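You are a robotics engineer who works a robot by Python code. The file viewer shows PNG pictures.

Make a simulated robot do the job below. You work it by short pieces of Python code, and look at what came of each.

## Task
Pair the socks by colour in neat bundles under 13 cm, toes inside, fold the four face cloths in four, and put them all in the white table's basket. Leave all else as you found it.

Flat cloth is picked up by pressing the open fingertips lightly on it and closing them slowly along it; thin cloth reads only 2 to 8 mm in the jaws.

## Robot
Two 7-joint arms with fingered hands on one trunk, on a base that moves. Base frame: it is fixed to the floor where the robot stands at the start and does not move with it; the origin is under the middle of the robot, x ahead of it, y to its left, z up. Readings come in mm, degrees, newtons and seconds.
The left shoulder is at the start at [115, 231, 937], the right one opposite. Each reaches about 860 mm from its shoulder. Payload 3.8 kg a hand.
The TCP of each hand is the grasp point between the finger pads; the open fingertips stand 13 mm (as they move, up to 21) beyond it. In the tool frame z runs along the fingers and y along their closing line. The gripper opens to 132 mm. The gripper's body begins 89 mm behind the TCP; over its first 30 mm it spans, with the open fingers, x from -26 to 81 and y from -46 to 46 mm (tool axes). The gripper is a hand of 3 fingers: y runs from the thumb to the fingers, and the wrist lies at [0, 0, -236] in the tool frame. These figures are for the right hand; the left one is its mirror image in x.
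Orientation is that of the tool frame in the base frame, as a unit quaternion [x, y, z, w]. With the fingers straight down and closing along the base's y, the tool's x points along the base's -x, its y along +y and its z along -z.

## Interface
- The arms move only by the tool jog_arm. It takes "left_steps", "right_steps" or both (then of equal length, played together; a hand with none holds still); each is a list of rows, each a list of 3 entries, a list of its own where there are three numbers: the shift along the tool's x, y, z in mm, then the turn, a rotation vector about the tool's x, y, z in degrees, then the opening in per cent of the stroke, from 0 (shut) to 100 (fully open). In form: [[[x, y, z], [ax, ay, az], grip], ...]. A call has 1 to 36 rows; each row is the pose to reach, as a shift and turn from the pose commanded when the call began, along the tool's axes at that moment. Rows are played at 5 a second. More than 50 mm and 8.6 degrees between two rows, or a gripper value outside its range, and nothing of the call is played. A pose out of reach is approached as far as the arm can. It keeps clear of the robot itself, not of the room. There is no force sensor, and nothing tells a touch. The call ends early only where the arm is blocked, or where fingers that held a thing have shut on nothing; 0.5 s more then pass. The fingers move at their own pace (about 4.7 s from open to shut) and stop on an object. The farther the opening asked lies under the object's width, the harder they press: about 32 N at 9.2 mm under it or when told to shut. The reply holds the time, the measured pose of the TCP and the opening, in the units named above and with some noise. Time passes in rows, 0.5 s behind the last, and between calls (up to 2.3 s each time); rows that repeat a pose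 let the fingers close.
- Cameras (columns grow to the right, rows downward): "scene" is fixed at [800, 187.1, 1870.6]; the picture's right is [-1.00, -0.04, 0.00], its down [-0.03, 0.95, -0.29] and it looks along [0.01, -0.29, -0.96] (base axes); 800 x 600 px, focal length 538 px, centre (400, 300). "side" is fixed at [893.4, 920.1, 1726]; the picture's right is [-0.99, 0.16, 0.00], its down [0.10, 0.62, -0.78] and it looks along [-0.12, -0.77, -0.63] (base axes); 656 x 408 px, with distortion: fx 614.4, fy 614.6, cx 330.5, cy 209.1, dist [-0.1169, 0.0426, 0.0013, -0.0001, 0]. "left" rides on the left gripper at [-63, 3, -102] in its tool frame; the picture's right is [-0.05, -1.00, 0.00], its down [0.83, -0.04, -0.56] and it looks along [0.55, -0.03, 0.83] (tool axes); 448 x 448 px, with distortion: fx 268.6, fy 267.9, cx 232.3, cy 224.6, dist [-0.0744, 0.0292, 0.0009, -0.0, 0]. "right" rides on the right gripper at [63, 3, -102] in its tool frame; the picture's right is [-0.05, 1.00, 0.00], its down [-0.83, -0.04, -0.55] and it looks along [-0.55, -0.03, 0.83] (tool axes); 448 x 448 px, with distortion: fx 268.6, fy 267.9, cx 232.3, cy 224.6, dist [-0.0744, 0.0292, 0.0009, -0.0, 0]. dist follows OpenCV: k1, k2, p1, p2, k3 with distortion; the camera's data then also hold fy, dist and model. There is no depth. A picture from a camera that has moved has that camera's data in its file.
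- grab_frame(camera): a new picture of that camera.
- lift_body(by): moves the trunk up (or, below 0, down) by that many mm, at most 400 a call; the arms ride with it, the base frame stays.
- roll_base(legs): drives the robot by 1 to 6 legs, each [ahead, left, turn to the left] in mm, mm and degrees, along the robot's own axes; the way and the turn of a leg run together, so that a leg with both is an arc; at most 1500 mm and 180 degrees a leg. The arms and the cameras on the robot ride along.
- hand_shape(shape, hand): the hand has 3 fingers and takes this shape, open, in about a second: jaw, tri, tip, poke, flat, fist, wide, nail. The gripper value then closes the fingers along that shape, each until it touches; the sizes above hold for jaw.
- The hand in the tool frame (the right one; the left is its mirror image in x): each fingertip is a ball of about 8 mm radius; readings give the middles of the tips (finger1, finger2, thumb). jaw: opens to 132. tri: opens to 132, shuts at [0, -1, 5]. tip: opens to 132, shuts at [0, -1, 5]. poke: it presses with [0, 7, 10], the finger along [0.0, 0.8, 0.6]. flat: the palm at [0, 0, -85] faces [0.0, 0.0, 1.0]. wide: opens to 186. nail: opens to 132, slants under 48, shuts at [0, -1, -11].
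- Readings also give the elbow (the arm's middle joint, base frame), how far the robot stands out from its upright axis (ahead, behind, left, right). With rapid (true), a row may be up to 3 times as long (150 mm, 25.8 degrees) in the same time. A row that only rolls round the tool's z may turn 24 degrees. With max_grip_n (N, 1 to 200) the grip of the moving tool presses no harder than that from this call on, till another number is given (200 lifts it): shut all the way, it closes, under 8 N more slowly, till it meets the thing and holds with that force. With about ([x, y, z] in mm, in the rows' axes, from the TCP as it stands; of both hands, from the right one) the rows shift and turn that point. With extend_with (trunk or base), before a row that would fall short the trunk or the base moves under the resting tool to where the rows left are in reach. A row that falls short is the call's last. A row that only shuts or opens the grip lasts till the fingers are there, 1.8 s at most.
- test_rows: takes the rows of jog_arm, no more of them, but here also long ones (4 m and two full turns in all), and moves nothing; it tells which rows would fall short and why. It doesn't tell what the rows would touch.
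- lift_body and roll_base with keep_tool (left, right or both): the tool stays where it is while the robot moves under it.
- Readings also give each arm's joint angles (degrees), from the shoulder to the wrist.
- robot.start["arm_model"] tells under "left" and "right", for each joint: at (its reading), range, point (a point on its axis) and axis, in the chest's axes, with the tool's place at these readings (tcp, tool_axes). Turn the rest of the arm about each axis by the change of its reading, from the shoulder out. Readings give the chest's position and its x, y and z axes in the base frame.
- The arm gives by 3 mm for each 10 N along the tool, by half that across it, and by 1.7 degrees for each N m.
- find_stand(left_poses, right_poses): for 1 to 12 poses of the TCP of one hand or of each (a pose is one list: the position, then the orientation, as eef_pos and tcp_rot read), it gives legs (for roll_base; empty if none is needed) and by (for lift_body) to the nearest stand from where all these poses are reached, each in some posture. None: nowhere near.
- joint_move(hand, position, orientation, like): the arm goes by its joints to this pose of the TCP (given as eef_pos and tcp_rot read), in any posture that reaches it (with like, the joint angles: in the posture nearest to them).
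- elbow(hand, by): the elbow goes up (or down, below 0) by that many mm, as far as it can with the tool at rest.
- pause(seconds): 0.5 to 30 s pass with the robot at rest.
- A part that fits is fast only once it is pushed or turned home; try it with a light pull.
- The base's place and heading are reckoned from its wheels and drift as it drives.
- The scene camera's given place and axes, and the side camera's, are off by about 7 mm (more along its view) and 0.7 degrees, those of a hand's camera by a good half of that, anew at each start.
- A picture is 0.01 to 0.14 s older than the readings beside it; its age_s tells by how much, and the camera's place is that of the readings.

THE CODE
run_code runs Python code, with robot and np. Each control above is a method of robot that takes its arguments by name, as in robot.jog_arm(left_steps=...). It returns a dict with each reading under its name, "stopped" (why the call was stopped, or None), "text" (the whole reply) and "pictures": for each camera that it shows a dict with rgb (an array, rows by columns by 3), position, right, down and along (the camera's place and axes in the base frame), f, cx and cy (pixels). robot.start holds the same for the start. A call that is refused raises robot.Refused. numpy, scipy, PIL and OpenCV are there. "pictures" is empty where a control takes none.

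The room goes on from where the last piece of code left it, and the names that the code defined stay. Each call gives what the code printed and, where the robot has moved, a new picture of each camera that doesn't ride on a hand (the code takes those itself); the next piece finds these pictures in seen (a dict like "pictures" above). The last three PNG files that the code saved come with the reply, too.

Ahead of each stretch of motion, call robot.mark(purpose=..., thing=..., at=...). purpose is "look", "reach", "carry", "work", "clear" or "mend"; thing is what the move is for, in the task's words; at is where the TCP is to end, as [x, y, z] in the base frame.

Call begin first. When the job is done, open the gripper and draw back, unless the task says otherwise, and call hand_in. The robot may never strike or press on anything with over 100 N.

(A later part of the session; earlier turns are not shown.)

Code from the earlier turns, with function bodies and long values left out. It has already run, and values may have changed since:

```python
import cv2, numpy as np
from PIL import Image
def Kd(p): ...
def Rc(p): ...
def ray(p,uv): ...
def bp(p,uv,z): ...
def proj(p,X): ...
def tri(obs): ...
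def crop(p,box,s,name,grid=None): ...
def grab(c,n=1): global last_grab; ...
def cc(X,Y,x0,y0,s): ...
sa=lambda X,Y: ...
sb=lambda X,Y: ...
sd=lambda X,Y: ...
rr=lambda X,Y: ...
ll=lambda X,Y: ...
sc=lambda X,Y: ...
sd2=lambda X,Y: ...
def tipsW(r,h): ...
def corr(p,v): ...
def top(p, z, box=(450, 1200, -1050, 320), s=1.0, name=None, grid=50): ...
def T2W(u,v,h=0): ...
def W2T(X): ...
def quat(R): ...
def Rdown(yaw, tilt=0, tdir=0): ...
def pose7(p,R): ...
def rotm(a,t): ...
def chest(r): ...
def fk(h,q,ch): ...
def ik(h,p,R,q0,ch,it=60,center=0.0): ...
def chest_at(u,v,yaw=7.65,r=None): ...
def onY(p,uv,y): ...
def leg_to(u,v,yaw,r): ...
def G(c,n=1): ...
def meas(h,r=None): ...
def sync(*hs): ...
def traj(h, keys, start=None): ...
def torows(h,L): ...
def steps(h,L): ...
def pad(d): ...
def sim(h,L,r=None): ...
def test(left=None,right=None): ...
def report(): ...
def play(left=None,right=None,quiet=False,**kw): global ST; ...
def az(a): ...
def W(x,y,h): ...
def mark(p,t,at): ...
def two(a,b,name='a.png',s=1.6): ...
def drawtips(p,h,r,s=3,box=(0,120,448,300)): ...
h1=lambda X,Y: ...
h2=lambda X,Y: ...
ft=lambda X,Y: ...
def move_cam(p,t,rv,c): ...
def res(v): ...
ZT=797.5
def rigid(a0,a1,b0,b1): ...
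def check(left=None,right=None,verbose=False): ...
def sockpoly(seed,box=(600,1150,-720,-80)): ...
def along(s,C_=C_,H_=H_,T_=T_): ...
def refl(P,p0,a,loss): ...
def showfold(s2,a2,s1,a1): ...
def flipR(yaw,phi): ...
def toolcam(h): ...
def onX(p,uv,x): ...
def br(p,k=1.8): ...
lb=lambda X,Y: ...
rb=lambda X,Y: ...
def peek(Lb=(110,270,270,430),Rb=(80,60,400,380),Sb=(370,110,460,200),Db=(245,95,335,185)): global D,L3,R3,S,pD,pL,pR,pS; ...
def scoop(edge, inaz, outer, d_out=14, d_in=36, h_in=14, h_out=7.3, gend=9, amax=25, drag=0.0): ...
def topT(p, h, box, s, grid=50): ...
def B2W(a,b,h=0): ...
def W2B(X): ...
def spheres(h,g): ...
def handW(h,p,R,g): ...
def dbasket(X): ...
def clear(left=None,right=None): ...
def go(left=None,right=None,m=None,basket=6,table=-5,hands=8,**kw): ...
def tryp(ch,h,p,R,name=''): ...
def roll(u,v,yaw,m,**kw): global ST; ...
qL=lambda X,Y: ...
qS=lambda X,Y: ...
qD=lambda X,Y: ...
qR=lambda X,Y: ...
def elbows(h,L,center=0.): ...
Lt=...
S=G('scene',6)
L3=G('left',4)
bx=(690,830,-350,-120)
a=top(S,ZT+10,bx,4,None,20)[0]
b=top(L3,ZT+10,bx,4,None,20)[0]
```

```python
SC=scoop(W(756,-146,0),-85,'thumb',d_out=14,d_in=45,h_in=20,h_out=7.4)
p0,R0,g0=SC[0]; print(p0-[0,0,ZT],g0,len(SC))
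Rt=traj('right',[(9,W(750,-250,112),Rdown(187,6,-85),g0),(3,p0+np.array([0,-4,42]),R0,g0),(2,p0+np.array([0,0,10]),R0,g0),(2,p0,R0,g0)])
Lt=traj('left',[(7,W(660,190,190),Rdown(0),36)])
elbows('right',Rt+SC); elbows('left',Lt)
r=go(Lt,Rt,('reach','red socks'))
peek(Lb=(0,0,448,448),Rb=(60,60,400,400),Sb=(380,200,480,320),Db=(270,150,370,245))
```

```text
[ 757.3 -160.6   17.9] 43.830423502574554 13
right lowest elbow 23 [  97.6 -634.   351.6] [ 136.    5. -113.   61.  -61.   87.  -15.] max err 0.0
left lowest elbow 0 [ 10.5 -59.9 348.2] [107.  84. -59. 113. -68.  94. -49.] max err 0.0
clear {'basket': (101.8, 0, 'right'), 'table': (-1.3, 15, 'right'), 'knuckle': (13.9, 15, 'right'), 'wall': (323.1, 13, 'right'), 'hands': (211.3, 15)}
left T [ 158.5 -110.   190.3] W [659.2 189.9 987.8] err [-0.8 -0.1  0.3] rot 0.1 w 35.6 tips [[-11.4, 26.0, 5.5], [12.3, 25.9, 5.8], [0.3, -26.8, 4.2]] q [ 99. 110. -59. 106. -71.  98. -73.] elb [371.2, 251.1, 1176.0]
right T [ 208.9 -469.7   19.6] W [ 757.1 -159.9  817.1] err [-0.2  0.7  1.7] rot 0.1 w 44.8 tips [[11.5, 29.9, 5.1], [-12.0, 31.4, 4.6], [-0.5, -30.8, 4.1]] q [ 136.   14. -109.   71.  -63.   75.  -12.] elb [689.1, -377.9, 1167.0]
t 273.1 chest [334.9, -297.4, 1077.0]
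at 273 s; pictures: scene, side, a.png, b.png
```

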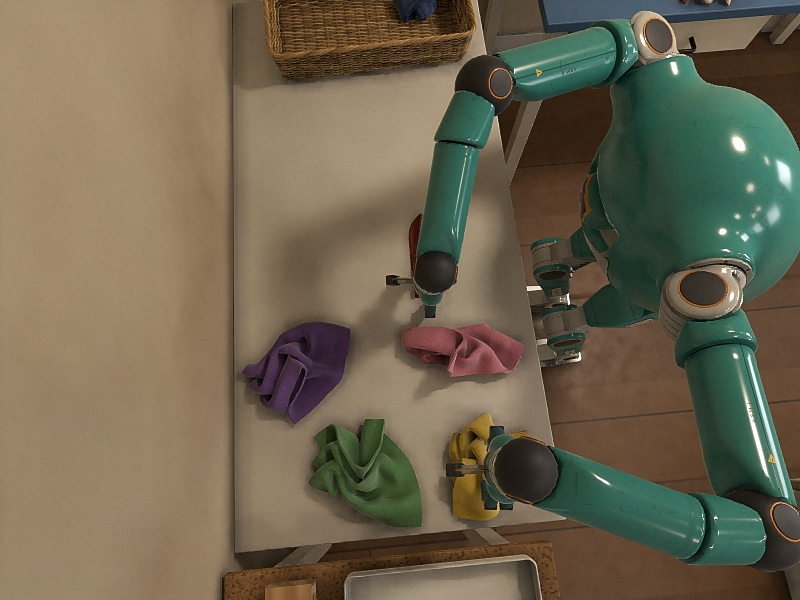

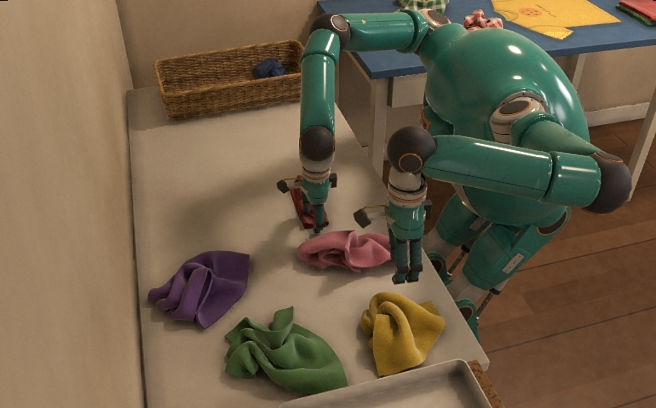

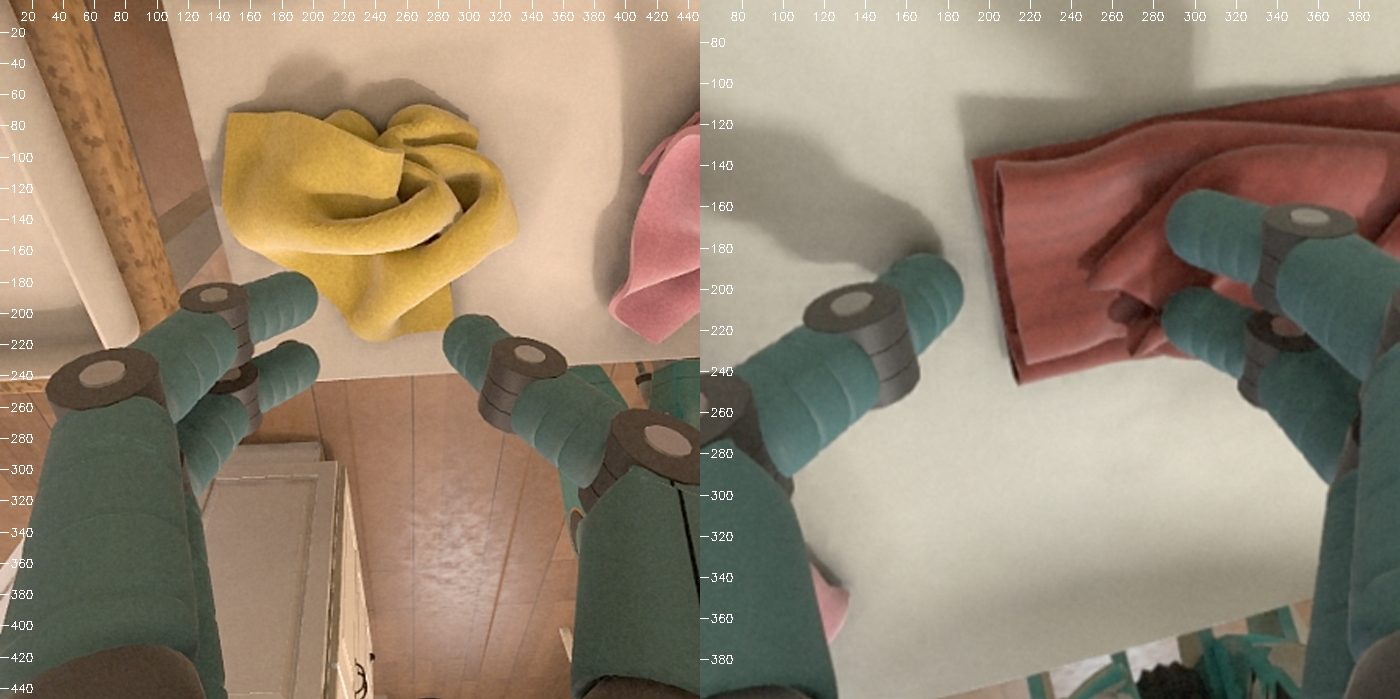

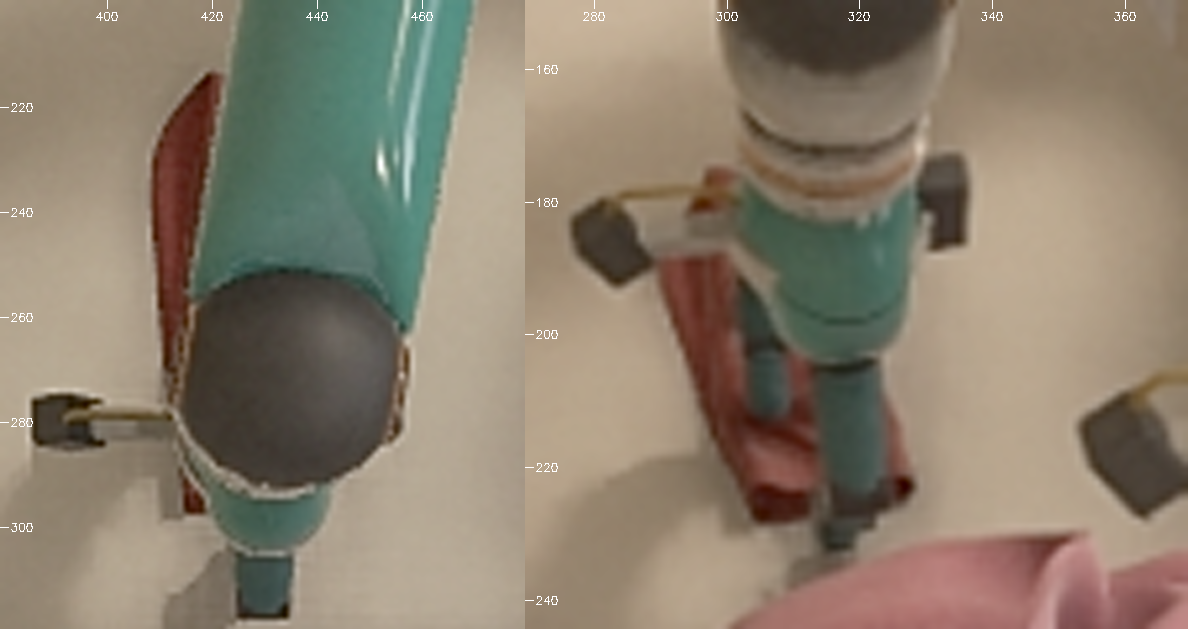

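```python
SC=scoop(W(756,-146,0),-85,'thumb',d_out=14,d_in=45,h_in=18,h_out=7.4)
r=go(None,SC,('reach','red socks'))
peek(Lb=(0,0,448,448),Rb=(100,100,360,360),Sb=(380,200,480,320),Db=(270,150,370,245))
```

```text
clear {'basket': (503.2, 2, 'right'), 'table': (-1.3, 0, 'right'), 'knuckle': (8.9, 8, 'right'), 'wall': (322.9, 12, 'right'), 'hands': (180.2, 8)}
left T [ 158.7 -110.   190.1] W [659.4 189.9 987.6] err [-0.6 -0.1  0.1] rot 0.1 w 35.6 tips [[-11.4, 26.0, 5.5], [12.3, 25.9, 5.8], [0.3, -26.8, 4.2]] q [ 99. 110. -59. 106. -71.  98. -73.] elb [371.0, 250.9, 1175.0]
right T [ 207.7 -486.7   16.7] W [ 758.1 -176.9  814.2] err [-0.6  0.4  0.1] rot 0.3 w 4.8 tips [[12.2, 3.1, 1.8], [-11.6, 7.4, 4.1], [0.5, -3.1, 0.7]] q [ 135.    6. -112.   62.  -62.   87.  -15.] elb [673.1, -342.9, 1148.0]
t 276.1 chest [335.2, -297.3, 1076.9]
at 276 s; pictures: scene, side, a.png, b.png
```

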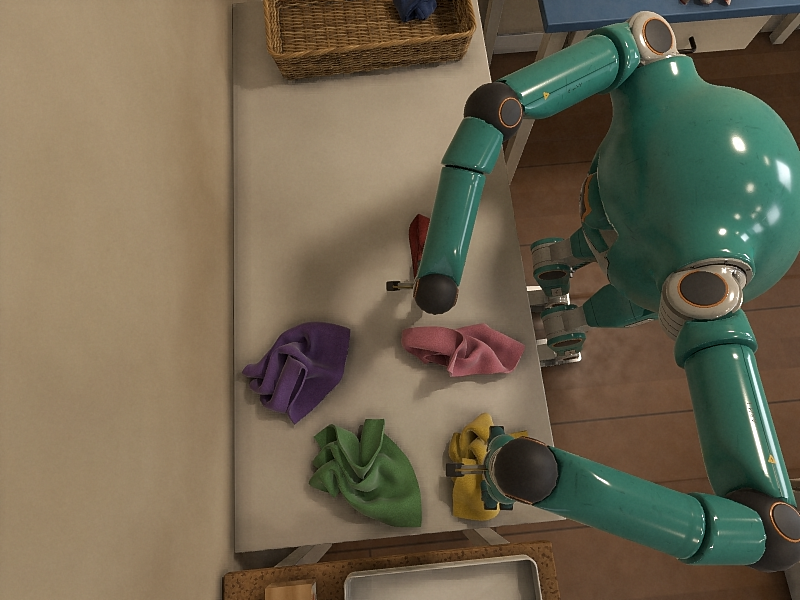

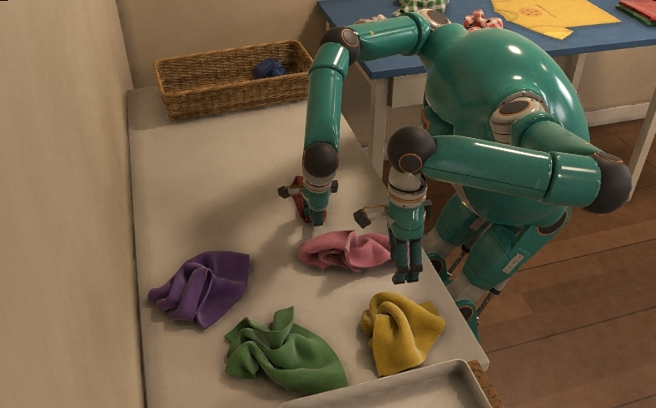

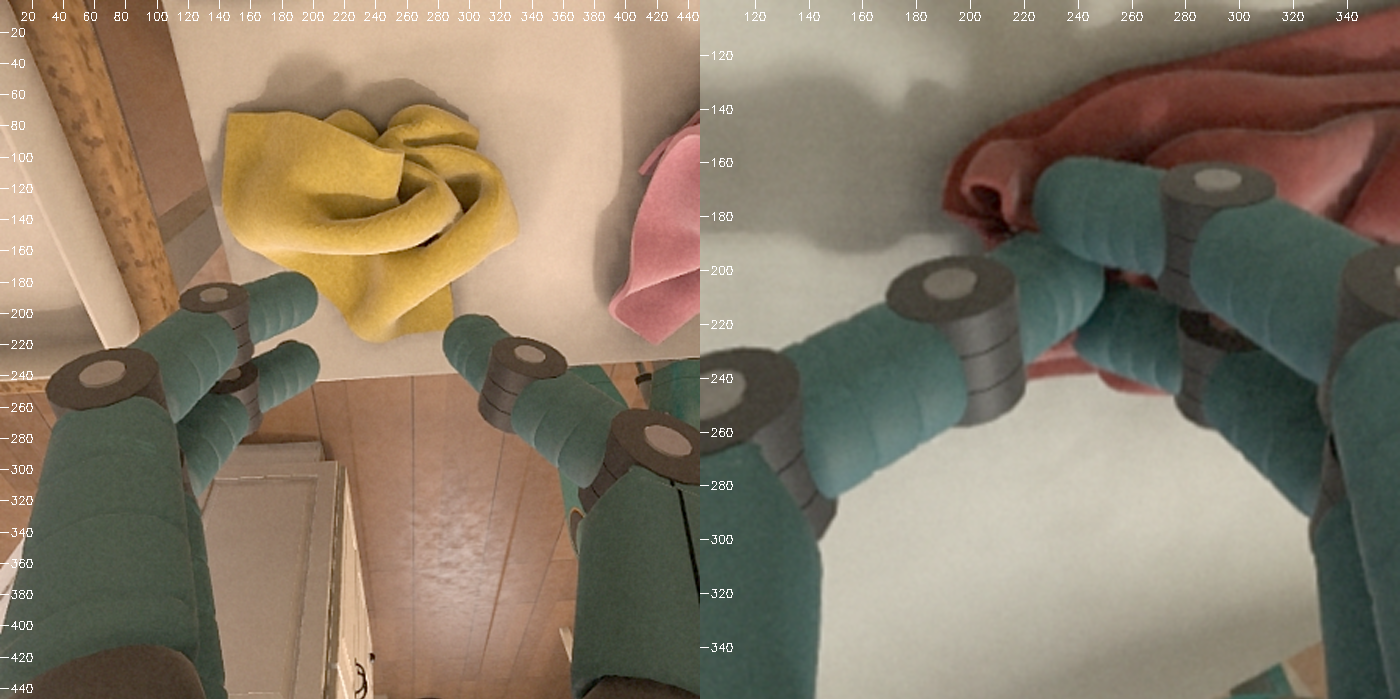

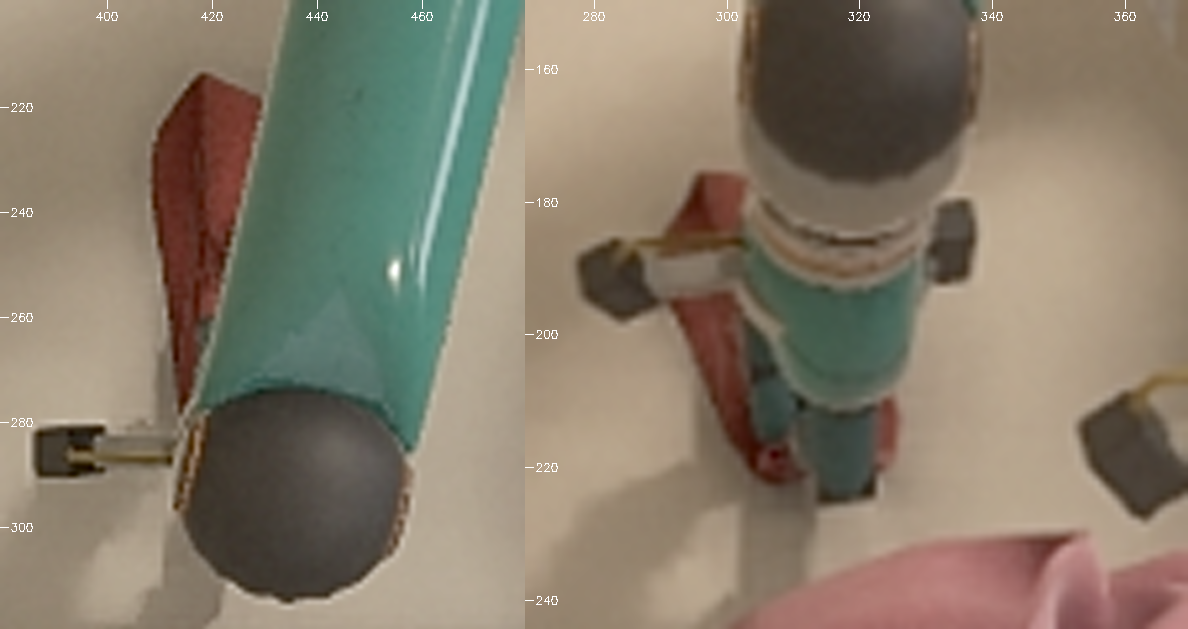

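```python
Rt=traj('right',[(4,W(758,-186,46),Rdown(185,6,-85),0)])
r=go(None,Rt,('work','red socks'))
peek(Lb=(0,0,448,448),Rb=(100,60,400,360),Sb=(380,200,480,320),Db=(270,150,370,245))
```

```text
clear {'basket': (483.4, 3, 'right'), 'table': (6.8, 0, 'right'), 'knuckle': (18.4, 0, 'right'), 'wall': (323.7, 0, 'right'), 'hands': (199.0, 0)}
left T [ 158.7 -109.9  190.1] W [659.4 190.  987.6] err [-0.6  0.   0.1] rot 0.1 w 35.6 tips [[-11.4, 26.0, 5.5], [12.3, 25.9, 5.8], [0.3, -26.8, 4.2]] q [ 99. 110. -59. 106. -71.  98. -73.] elb [371.0, 250.9, 1175.0]
right T [ 205.9 -495.7   45.9] W [ 757.6 -186.1  843.4] err [-0.4 -0.1 -0.1] rot 0.3 w 3.2 tips [[12.0, 1.3, 1.9], [-12.2, 5.6, 3.4], [-0.4, -1.2, -1.6]] q [ 138.   25. -107.   84.  -64.   70.  -10.] elb [702.0, -432.0, 1195.0]
t 277.4 chest [335.3, -297.3, 1076.9]
at 278 s; pictures: scene, side, a.png, b.png
```

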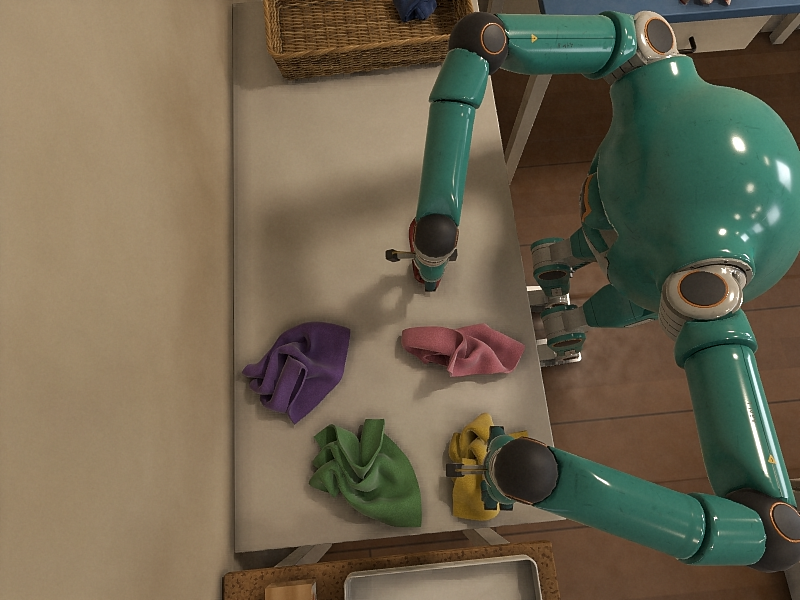

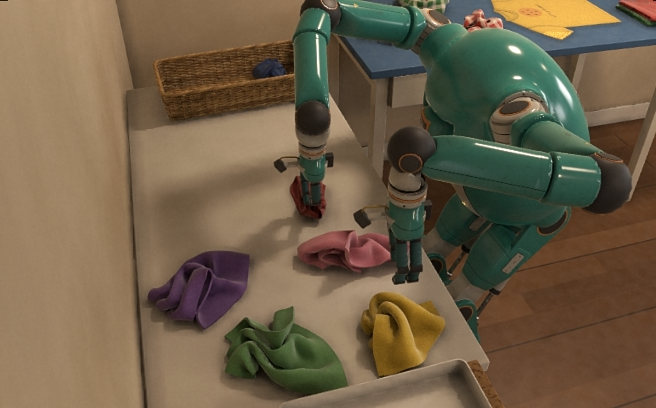

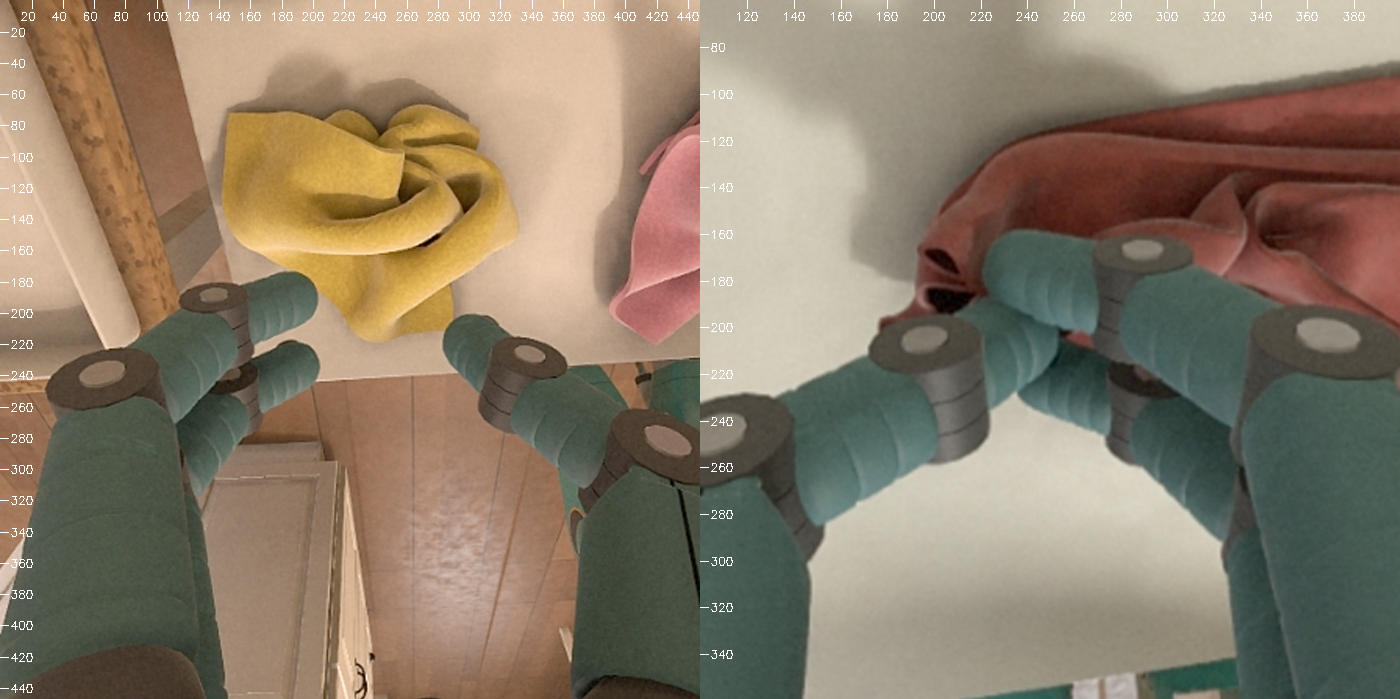

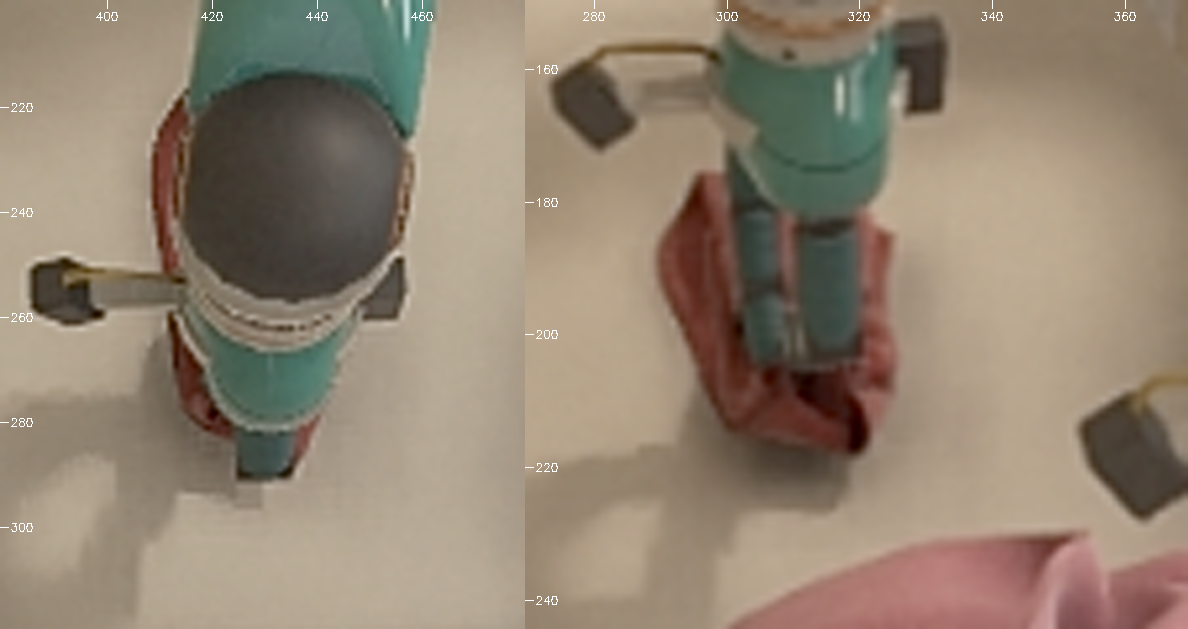

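```python
Rt=traj('right',[(3,W(759,-200,76),Rdown(185,8,95),0)])
r=go(None,Rt,('work','red socks'))
peek(Lb=(0,0,448,448),Rb=(100,60,400,360),Sb=(380,200,480,320),Db=(270,150,370,245))
```

```text
clear {'basket': (459.2, 2, 'right'), 'table': (42.2, 0, 'right'), 'knuckle': (59.8, 0, 'right'), 'wall': (327.0, 0, 'right'), 'hands': (285.8, 0)}
left T [ 158.8 -109.9  190.2] W [659.5 190.  987.7] err [-0.5  0.   0.2] rot 0.1 w 35.6 tips [[-11.4, 26.0, 5.5], [12.3, 25.9, 5.8], [0.3, -26.8, 4.2]] q [ 99. 110. -59. 106. -71.  98. -73.] elb [371.1, 251.0, 1173.9]
right T [ 205.7 -509.4   76.7] W [ 759.2 -199.7  874.2] err [0.2 0.3 0.7] rot 0.2 w 1.8 tips [[12.0, 1.3, 1.9], [-11.8, 5.8, 4.4], [-0.4, -1.2, -1.6]] q [ 138.   39. -104.   96.  -65.   60.  -11.] elb [708.8, -506.9, 1213.1]
t 278.6 chest [335.9, -297.3, 1075.6]
at 280 s; pictures: scene, side, a.png, b.png
```

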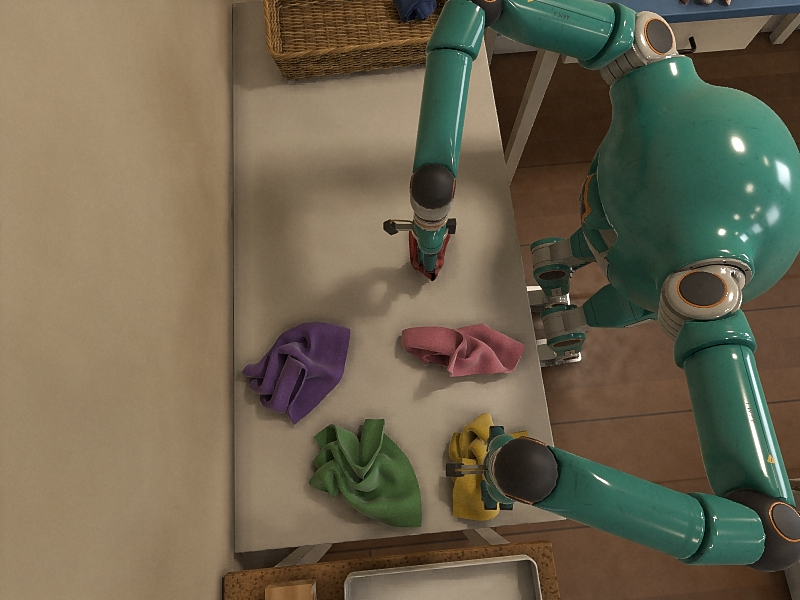

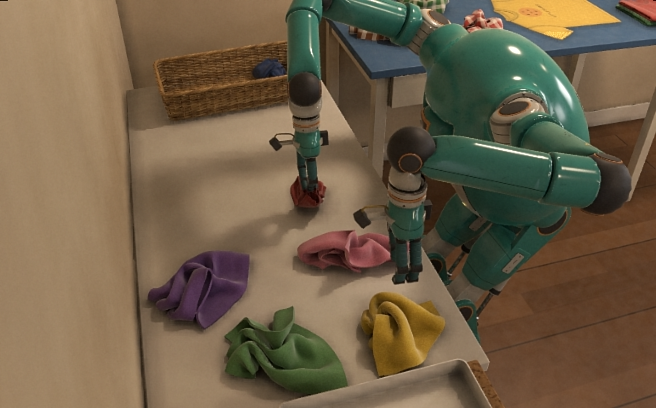

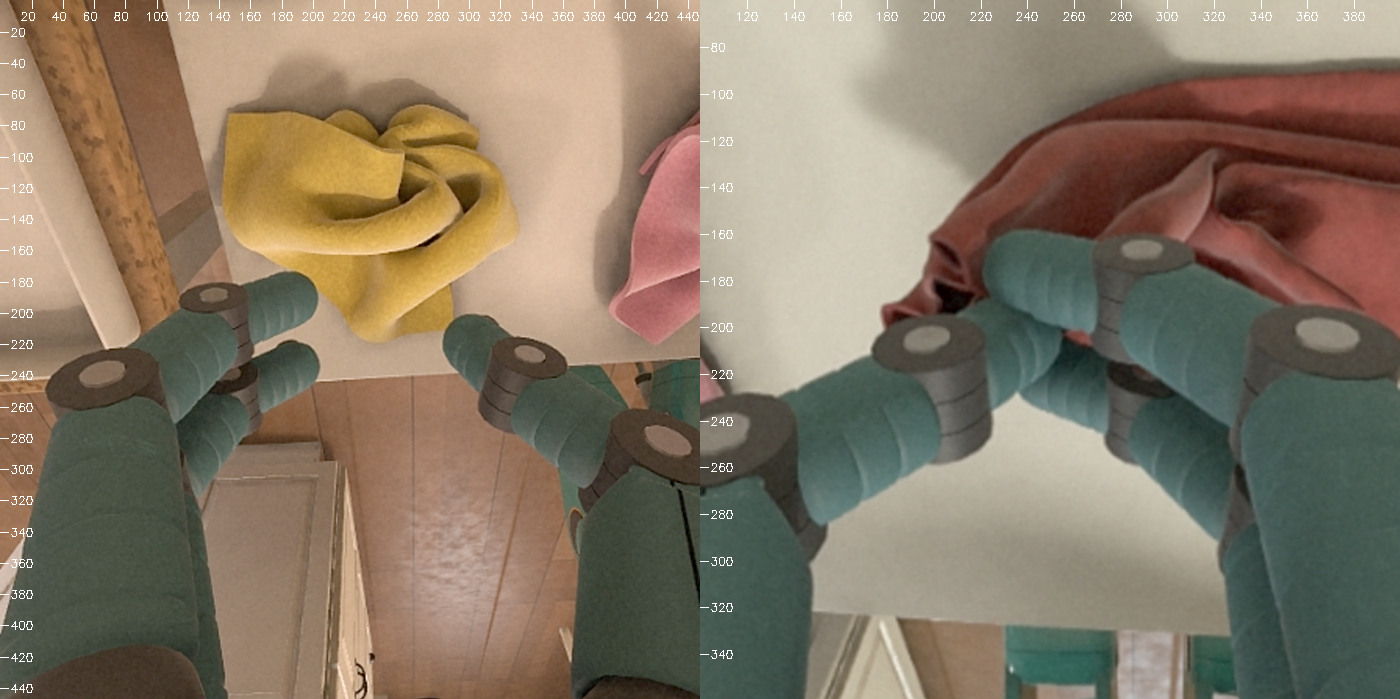

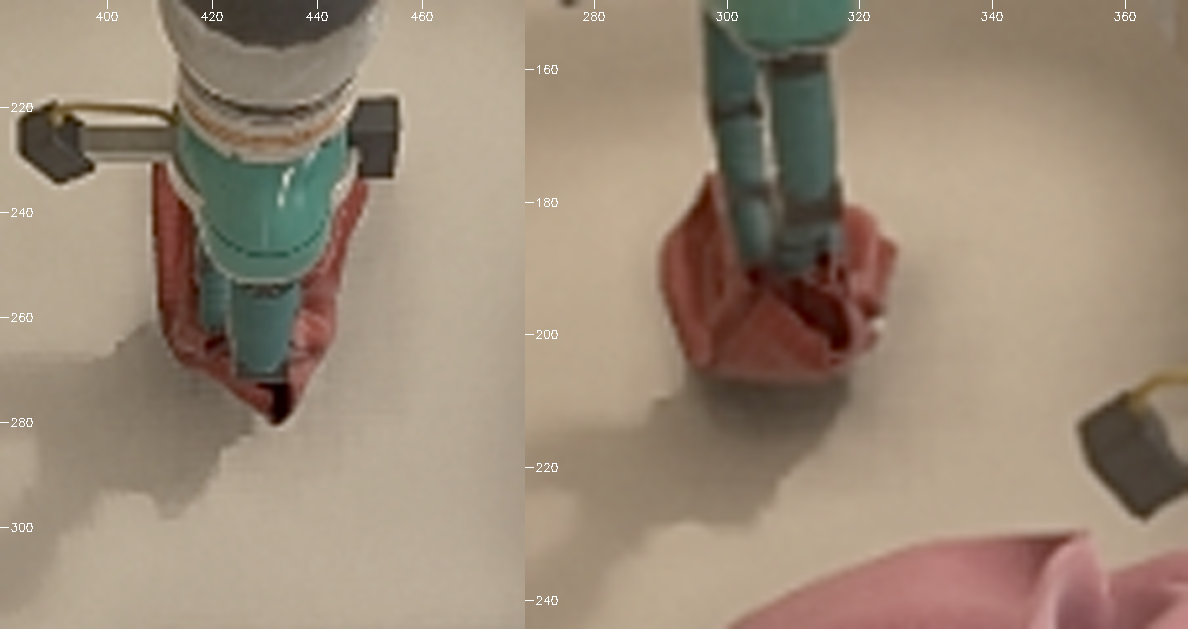

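```python
Rt=traj('right',[(3,W(760,-248,94),Rdown(183,30,93),0),(4,W(760,-298,70),Rdown(181,54,91),0),(2,W(760,-308,54),Rdown(180,60,90),0)])
elbows('right',Rt)
r=go(None,Rt,('work','red socks'))
peek(Lb=(0,0,448,448),Rb=(60,20,420,380),Sb=(380,190,480,300),Db=(270,150,370,245))
```

```text
right lowest elbow 8 [    4.7 -1049.9   276.2] [ 90.  80. -80. 119. -42.  22. -66.] max err 0.0
clear {'basket': (176.5, 8, 'right'), 'table': (29.8, 8, 'right'), 'knuckle': (29.8, 8, 'right'), 'wall': (331.0, 0, 'right'), 'hands': (329.8, 0)}
left T [ 158.7 -110.   190.2] W [659.4 189.9 987.7] err [-0.6 -0.1  0.2] rot 0.1 w 35.6 tips [[-11.4, 26.0, 5.5], [12.3, 25.9, 5.8], [0.3, -26.8, 4.2]] q [ 99. 110. -59. 106. -71.  97. -73.] elb [371.0, 251.0, 1176.1]
right T [ 192.3 -616.9   54.3] W [ 760.2 -308.   851.8] err [0.2 0.  0.3] rot 0.3 w 0.0 tips [[12.0, 2.1, 3.4], [-11.8, 5.8, 4.4], [-0.1, 1.3, 0.0]] q [ 88.  80. -79. 119. -43.  22. -66.] elb [631.1, -762.9, 1072.2]
t 282.2 chest [335.2, -297.5, 1077.8]
at 283 s; pictures: scene, side, a.png, b.png
```

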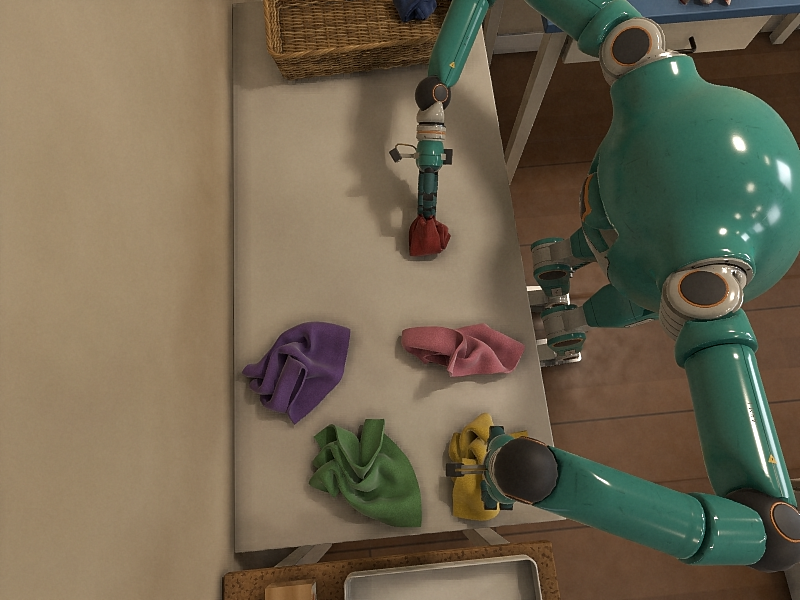

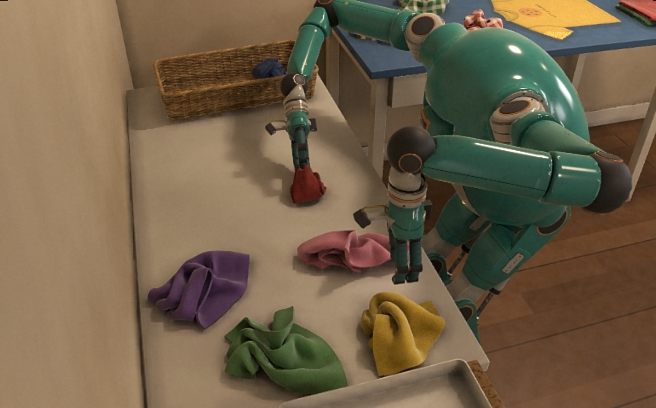

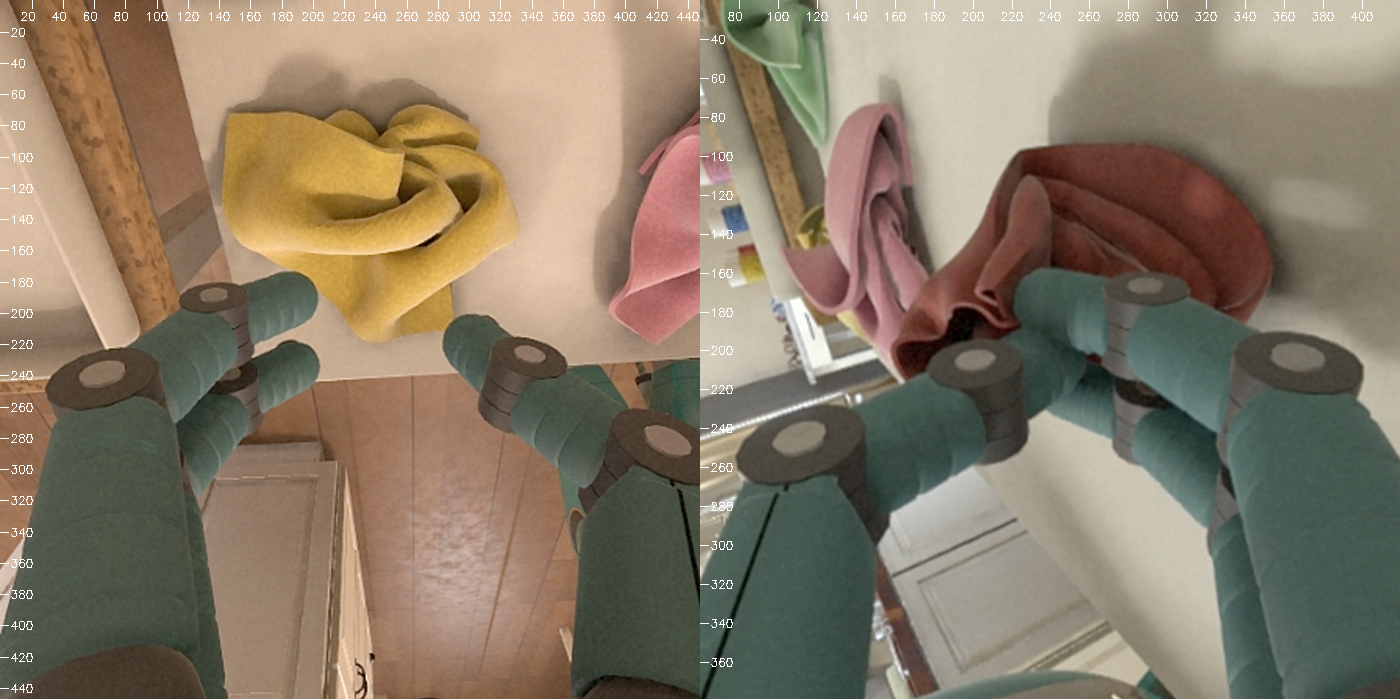

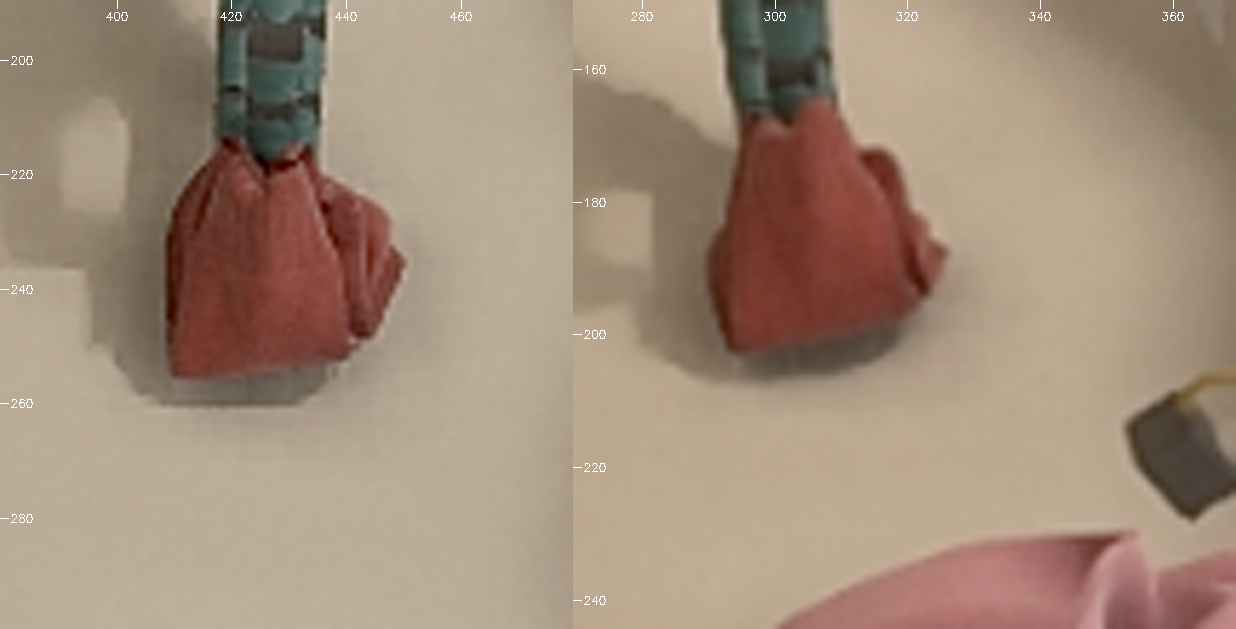

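```python
Rt=traj('right',[(3,W(753,-322,42),Rdown(178,63,88),0),(4,W(753,-326,42),None,22),(3,W(752,-352,58),Rdown(178,58,88),34),(7,W(754,-300,120),Rdown(176,4,88),84)])
elbows('right',Rt)
r=go(None,Rt,('clear','red socks'))
peek(Lb=(0,0,448,448),Rb=(80,20,380,320),Sb=(380,190,480,300),Db=(270,150,370,245))
```

```text
right lowest elbow 2 [  -16.3 -1062.7   257.5] [ 79.  81. -73. 120. -38.  20. -74.] max err 0.0
clear {'basket': (144.5, 8, 'right'), 'table': (10.1, 6, 'right'), 'knuckle': (10.1, 6, 'right'), 'wall': (349.0, 16, 'right'), 'hands': (372.7, 16)}
left T [ 158.9 -110.1  189.8] W [659.6 189.8 987.3] err [-0.4 -0.2 -0.2] rot 0.2 w 35.6 tips [[-11.4, 26.0, 5.5], [12.3, 25.9, 5.8], [0.3, -26.8, 4.2]] q [ 98. 110. -59. 106. -71.  98. -73.] elb [371.1, 251.2, 1175.3]
right T [ 187.5 -608.4  119.8] W [ 754.3 -300.2  917.3] err [ 0.3 -0.2 -0.2] rot 0.3 w 80.8 tips [[11.5, 49.9, 5.2], [-12.1, 49.7, 5.3], [0.4, -51.2, 4.3]] q [136.  56. -98. 109. -69.  71.  -2.] elb [695.9, -601.8, 1220.1]
t 290.1 chest [335.4, -297.4, 1076.9]
at 290 s; pictures: scene, side, a.png, b.png
```

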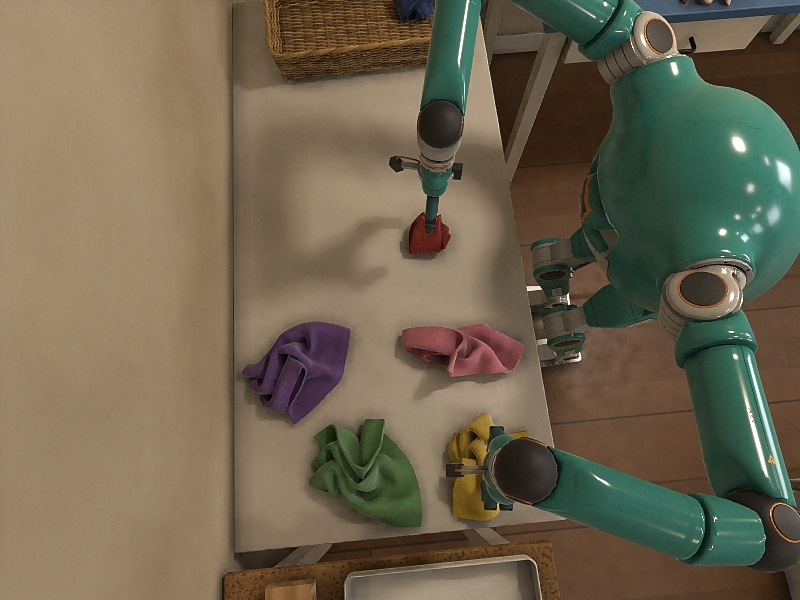

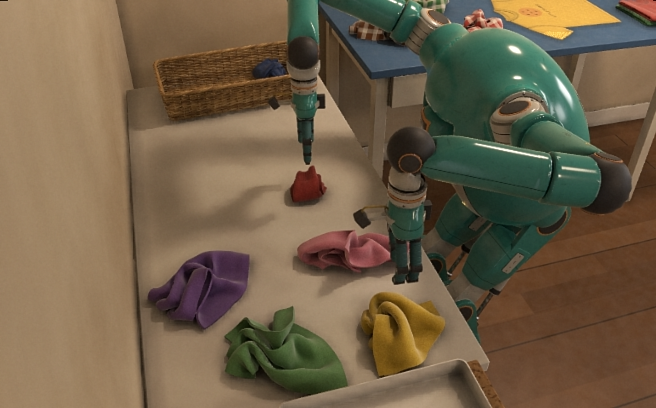

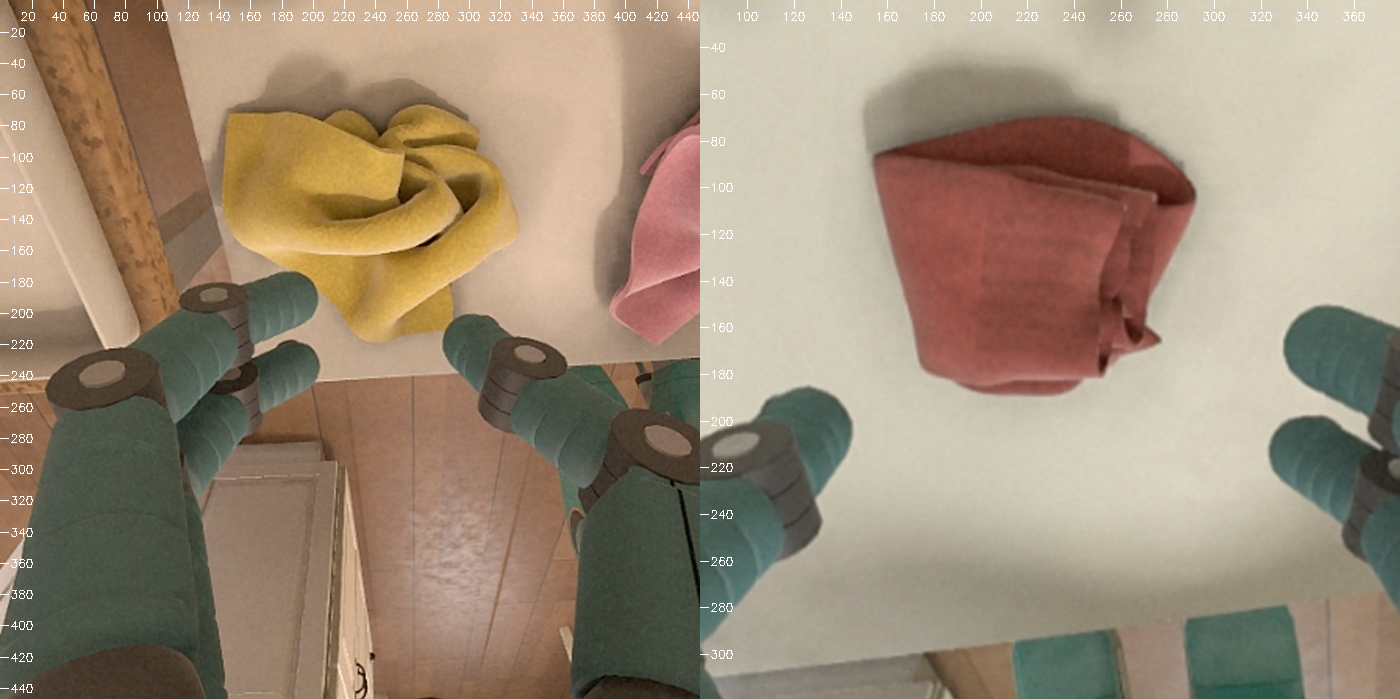

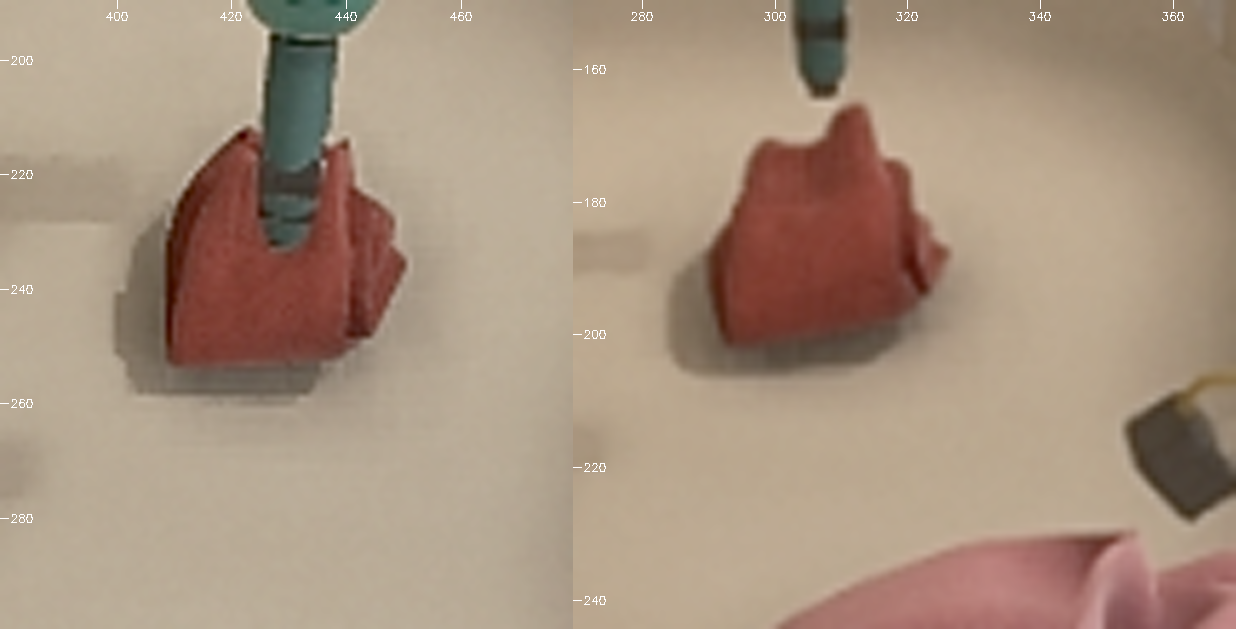

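```python
R3=G('right',5); S=G('scene',4)
crop(br(R3,1.7),(140,55,310,205),6,'a.png',20)
bx=(690,830,-350,-200)
a=top(S,ZT+20,bx,4,None,20)[0]; b=top(R3,ZT+20,bx,4,None,20)[0]
Image.fromarray(br({'rgb':np.hstack([a,b])},1.6)).save('b.png')
for nm,l_,s_ in [('fold out',(154,86),(408.5,252.5)),('nose out',(292,102),(422.5,212)),('horn',(277,165),(440,214.5))]:
    X,e=tri([(R3,l_),(S,s_)]); print(nm,X[:2].round(),round(X[2]-ZT),e)
```

```text
fold out [ 798. -240.] 15 [0.4, 0.4]
nose out [ 772. -339.] 7 [1.5, 1.5]
horn [ 733. -324.] 30 [0.0, 0.0]
at 290 s; pictures: a.png, b.png
```

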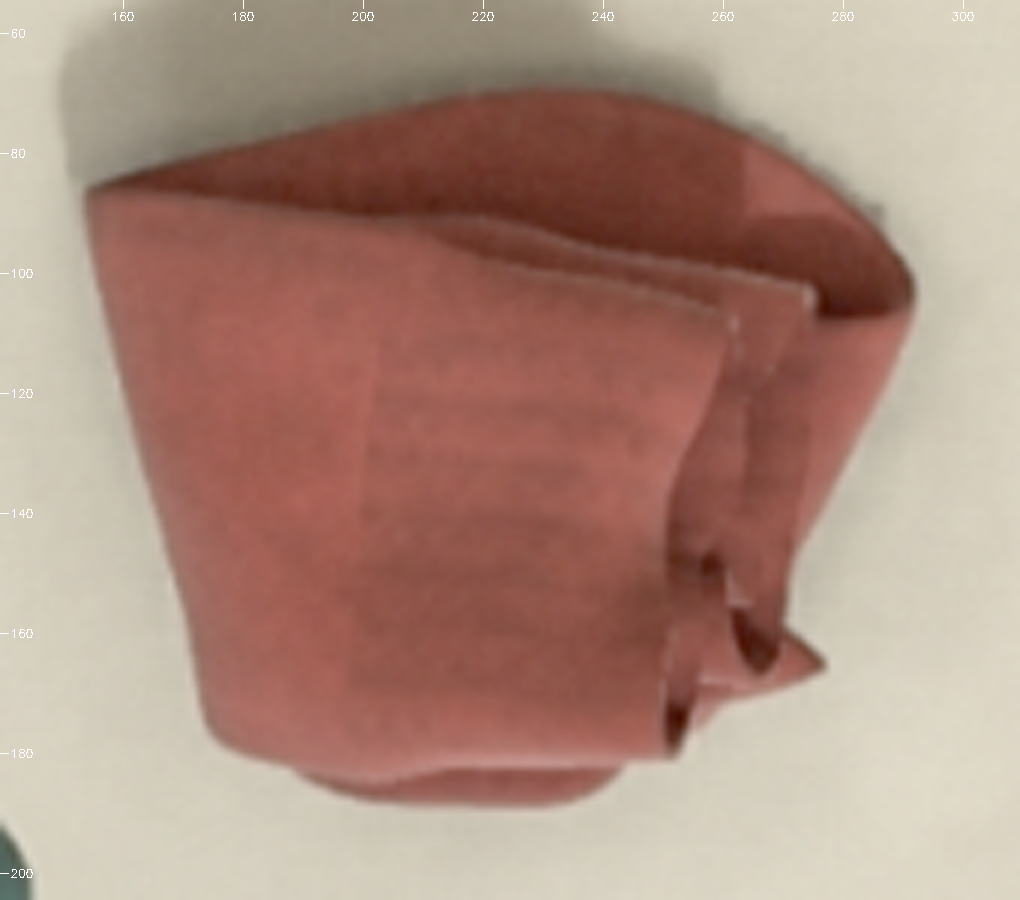

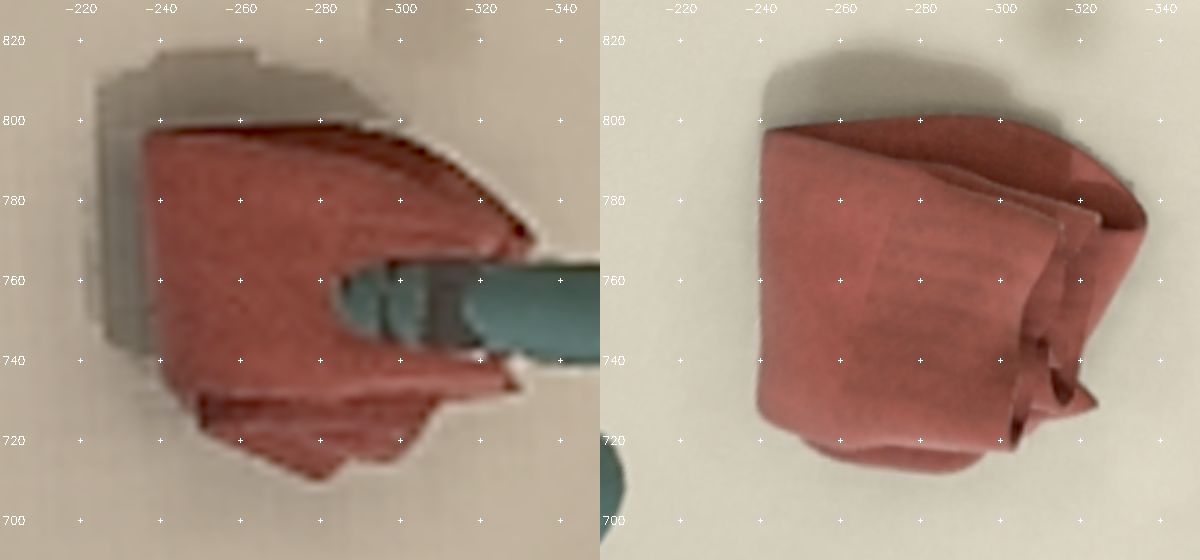

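```python
D=G('side',6)
im=crop(br(D,1.7),(280,155,335,210),14,'a.png',10)
for nm,l_,d_ in [('Lcuff in',(251,180),(312.5,165.5)),('Lcuff out',(262,108),(298,170.7)),('Ucuff out',(275,103),(298,170.7)),('Ucuff in',(267,166),(312.5,165.5))]:
    X,e=tri([(R3,l_),(D,d_)]); print(nm,X[:2].round(),round(X[2]-ZT),e)
for X in [W(733,-324,30),W(772,-339,7),W(798,-240,15)]: print(proj(D,X))
import inspect
```

```text
Lcuff in [ 740. -305.] 64 [0.6, 0.6]
Lcuff out [ 777. -315.] 44 [1.6, 1.6]
Ucuff out [ 777. -324.] 38 [2.5, 2.5]
Ucuff in [ 741. -316.] 55 [2.5, 2.5]
[314.5 172. ]
[298.6 177.3]
[292.4 199.6]
at 290 s; pictures: a.png
```

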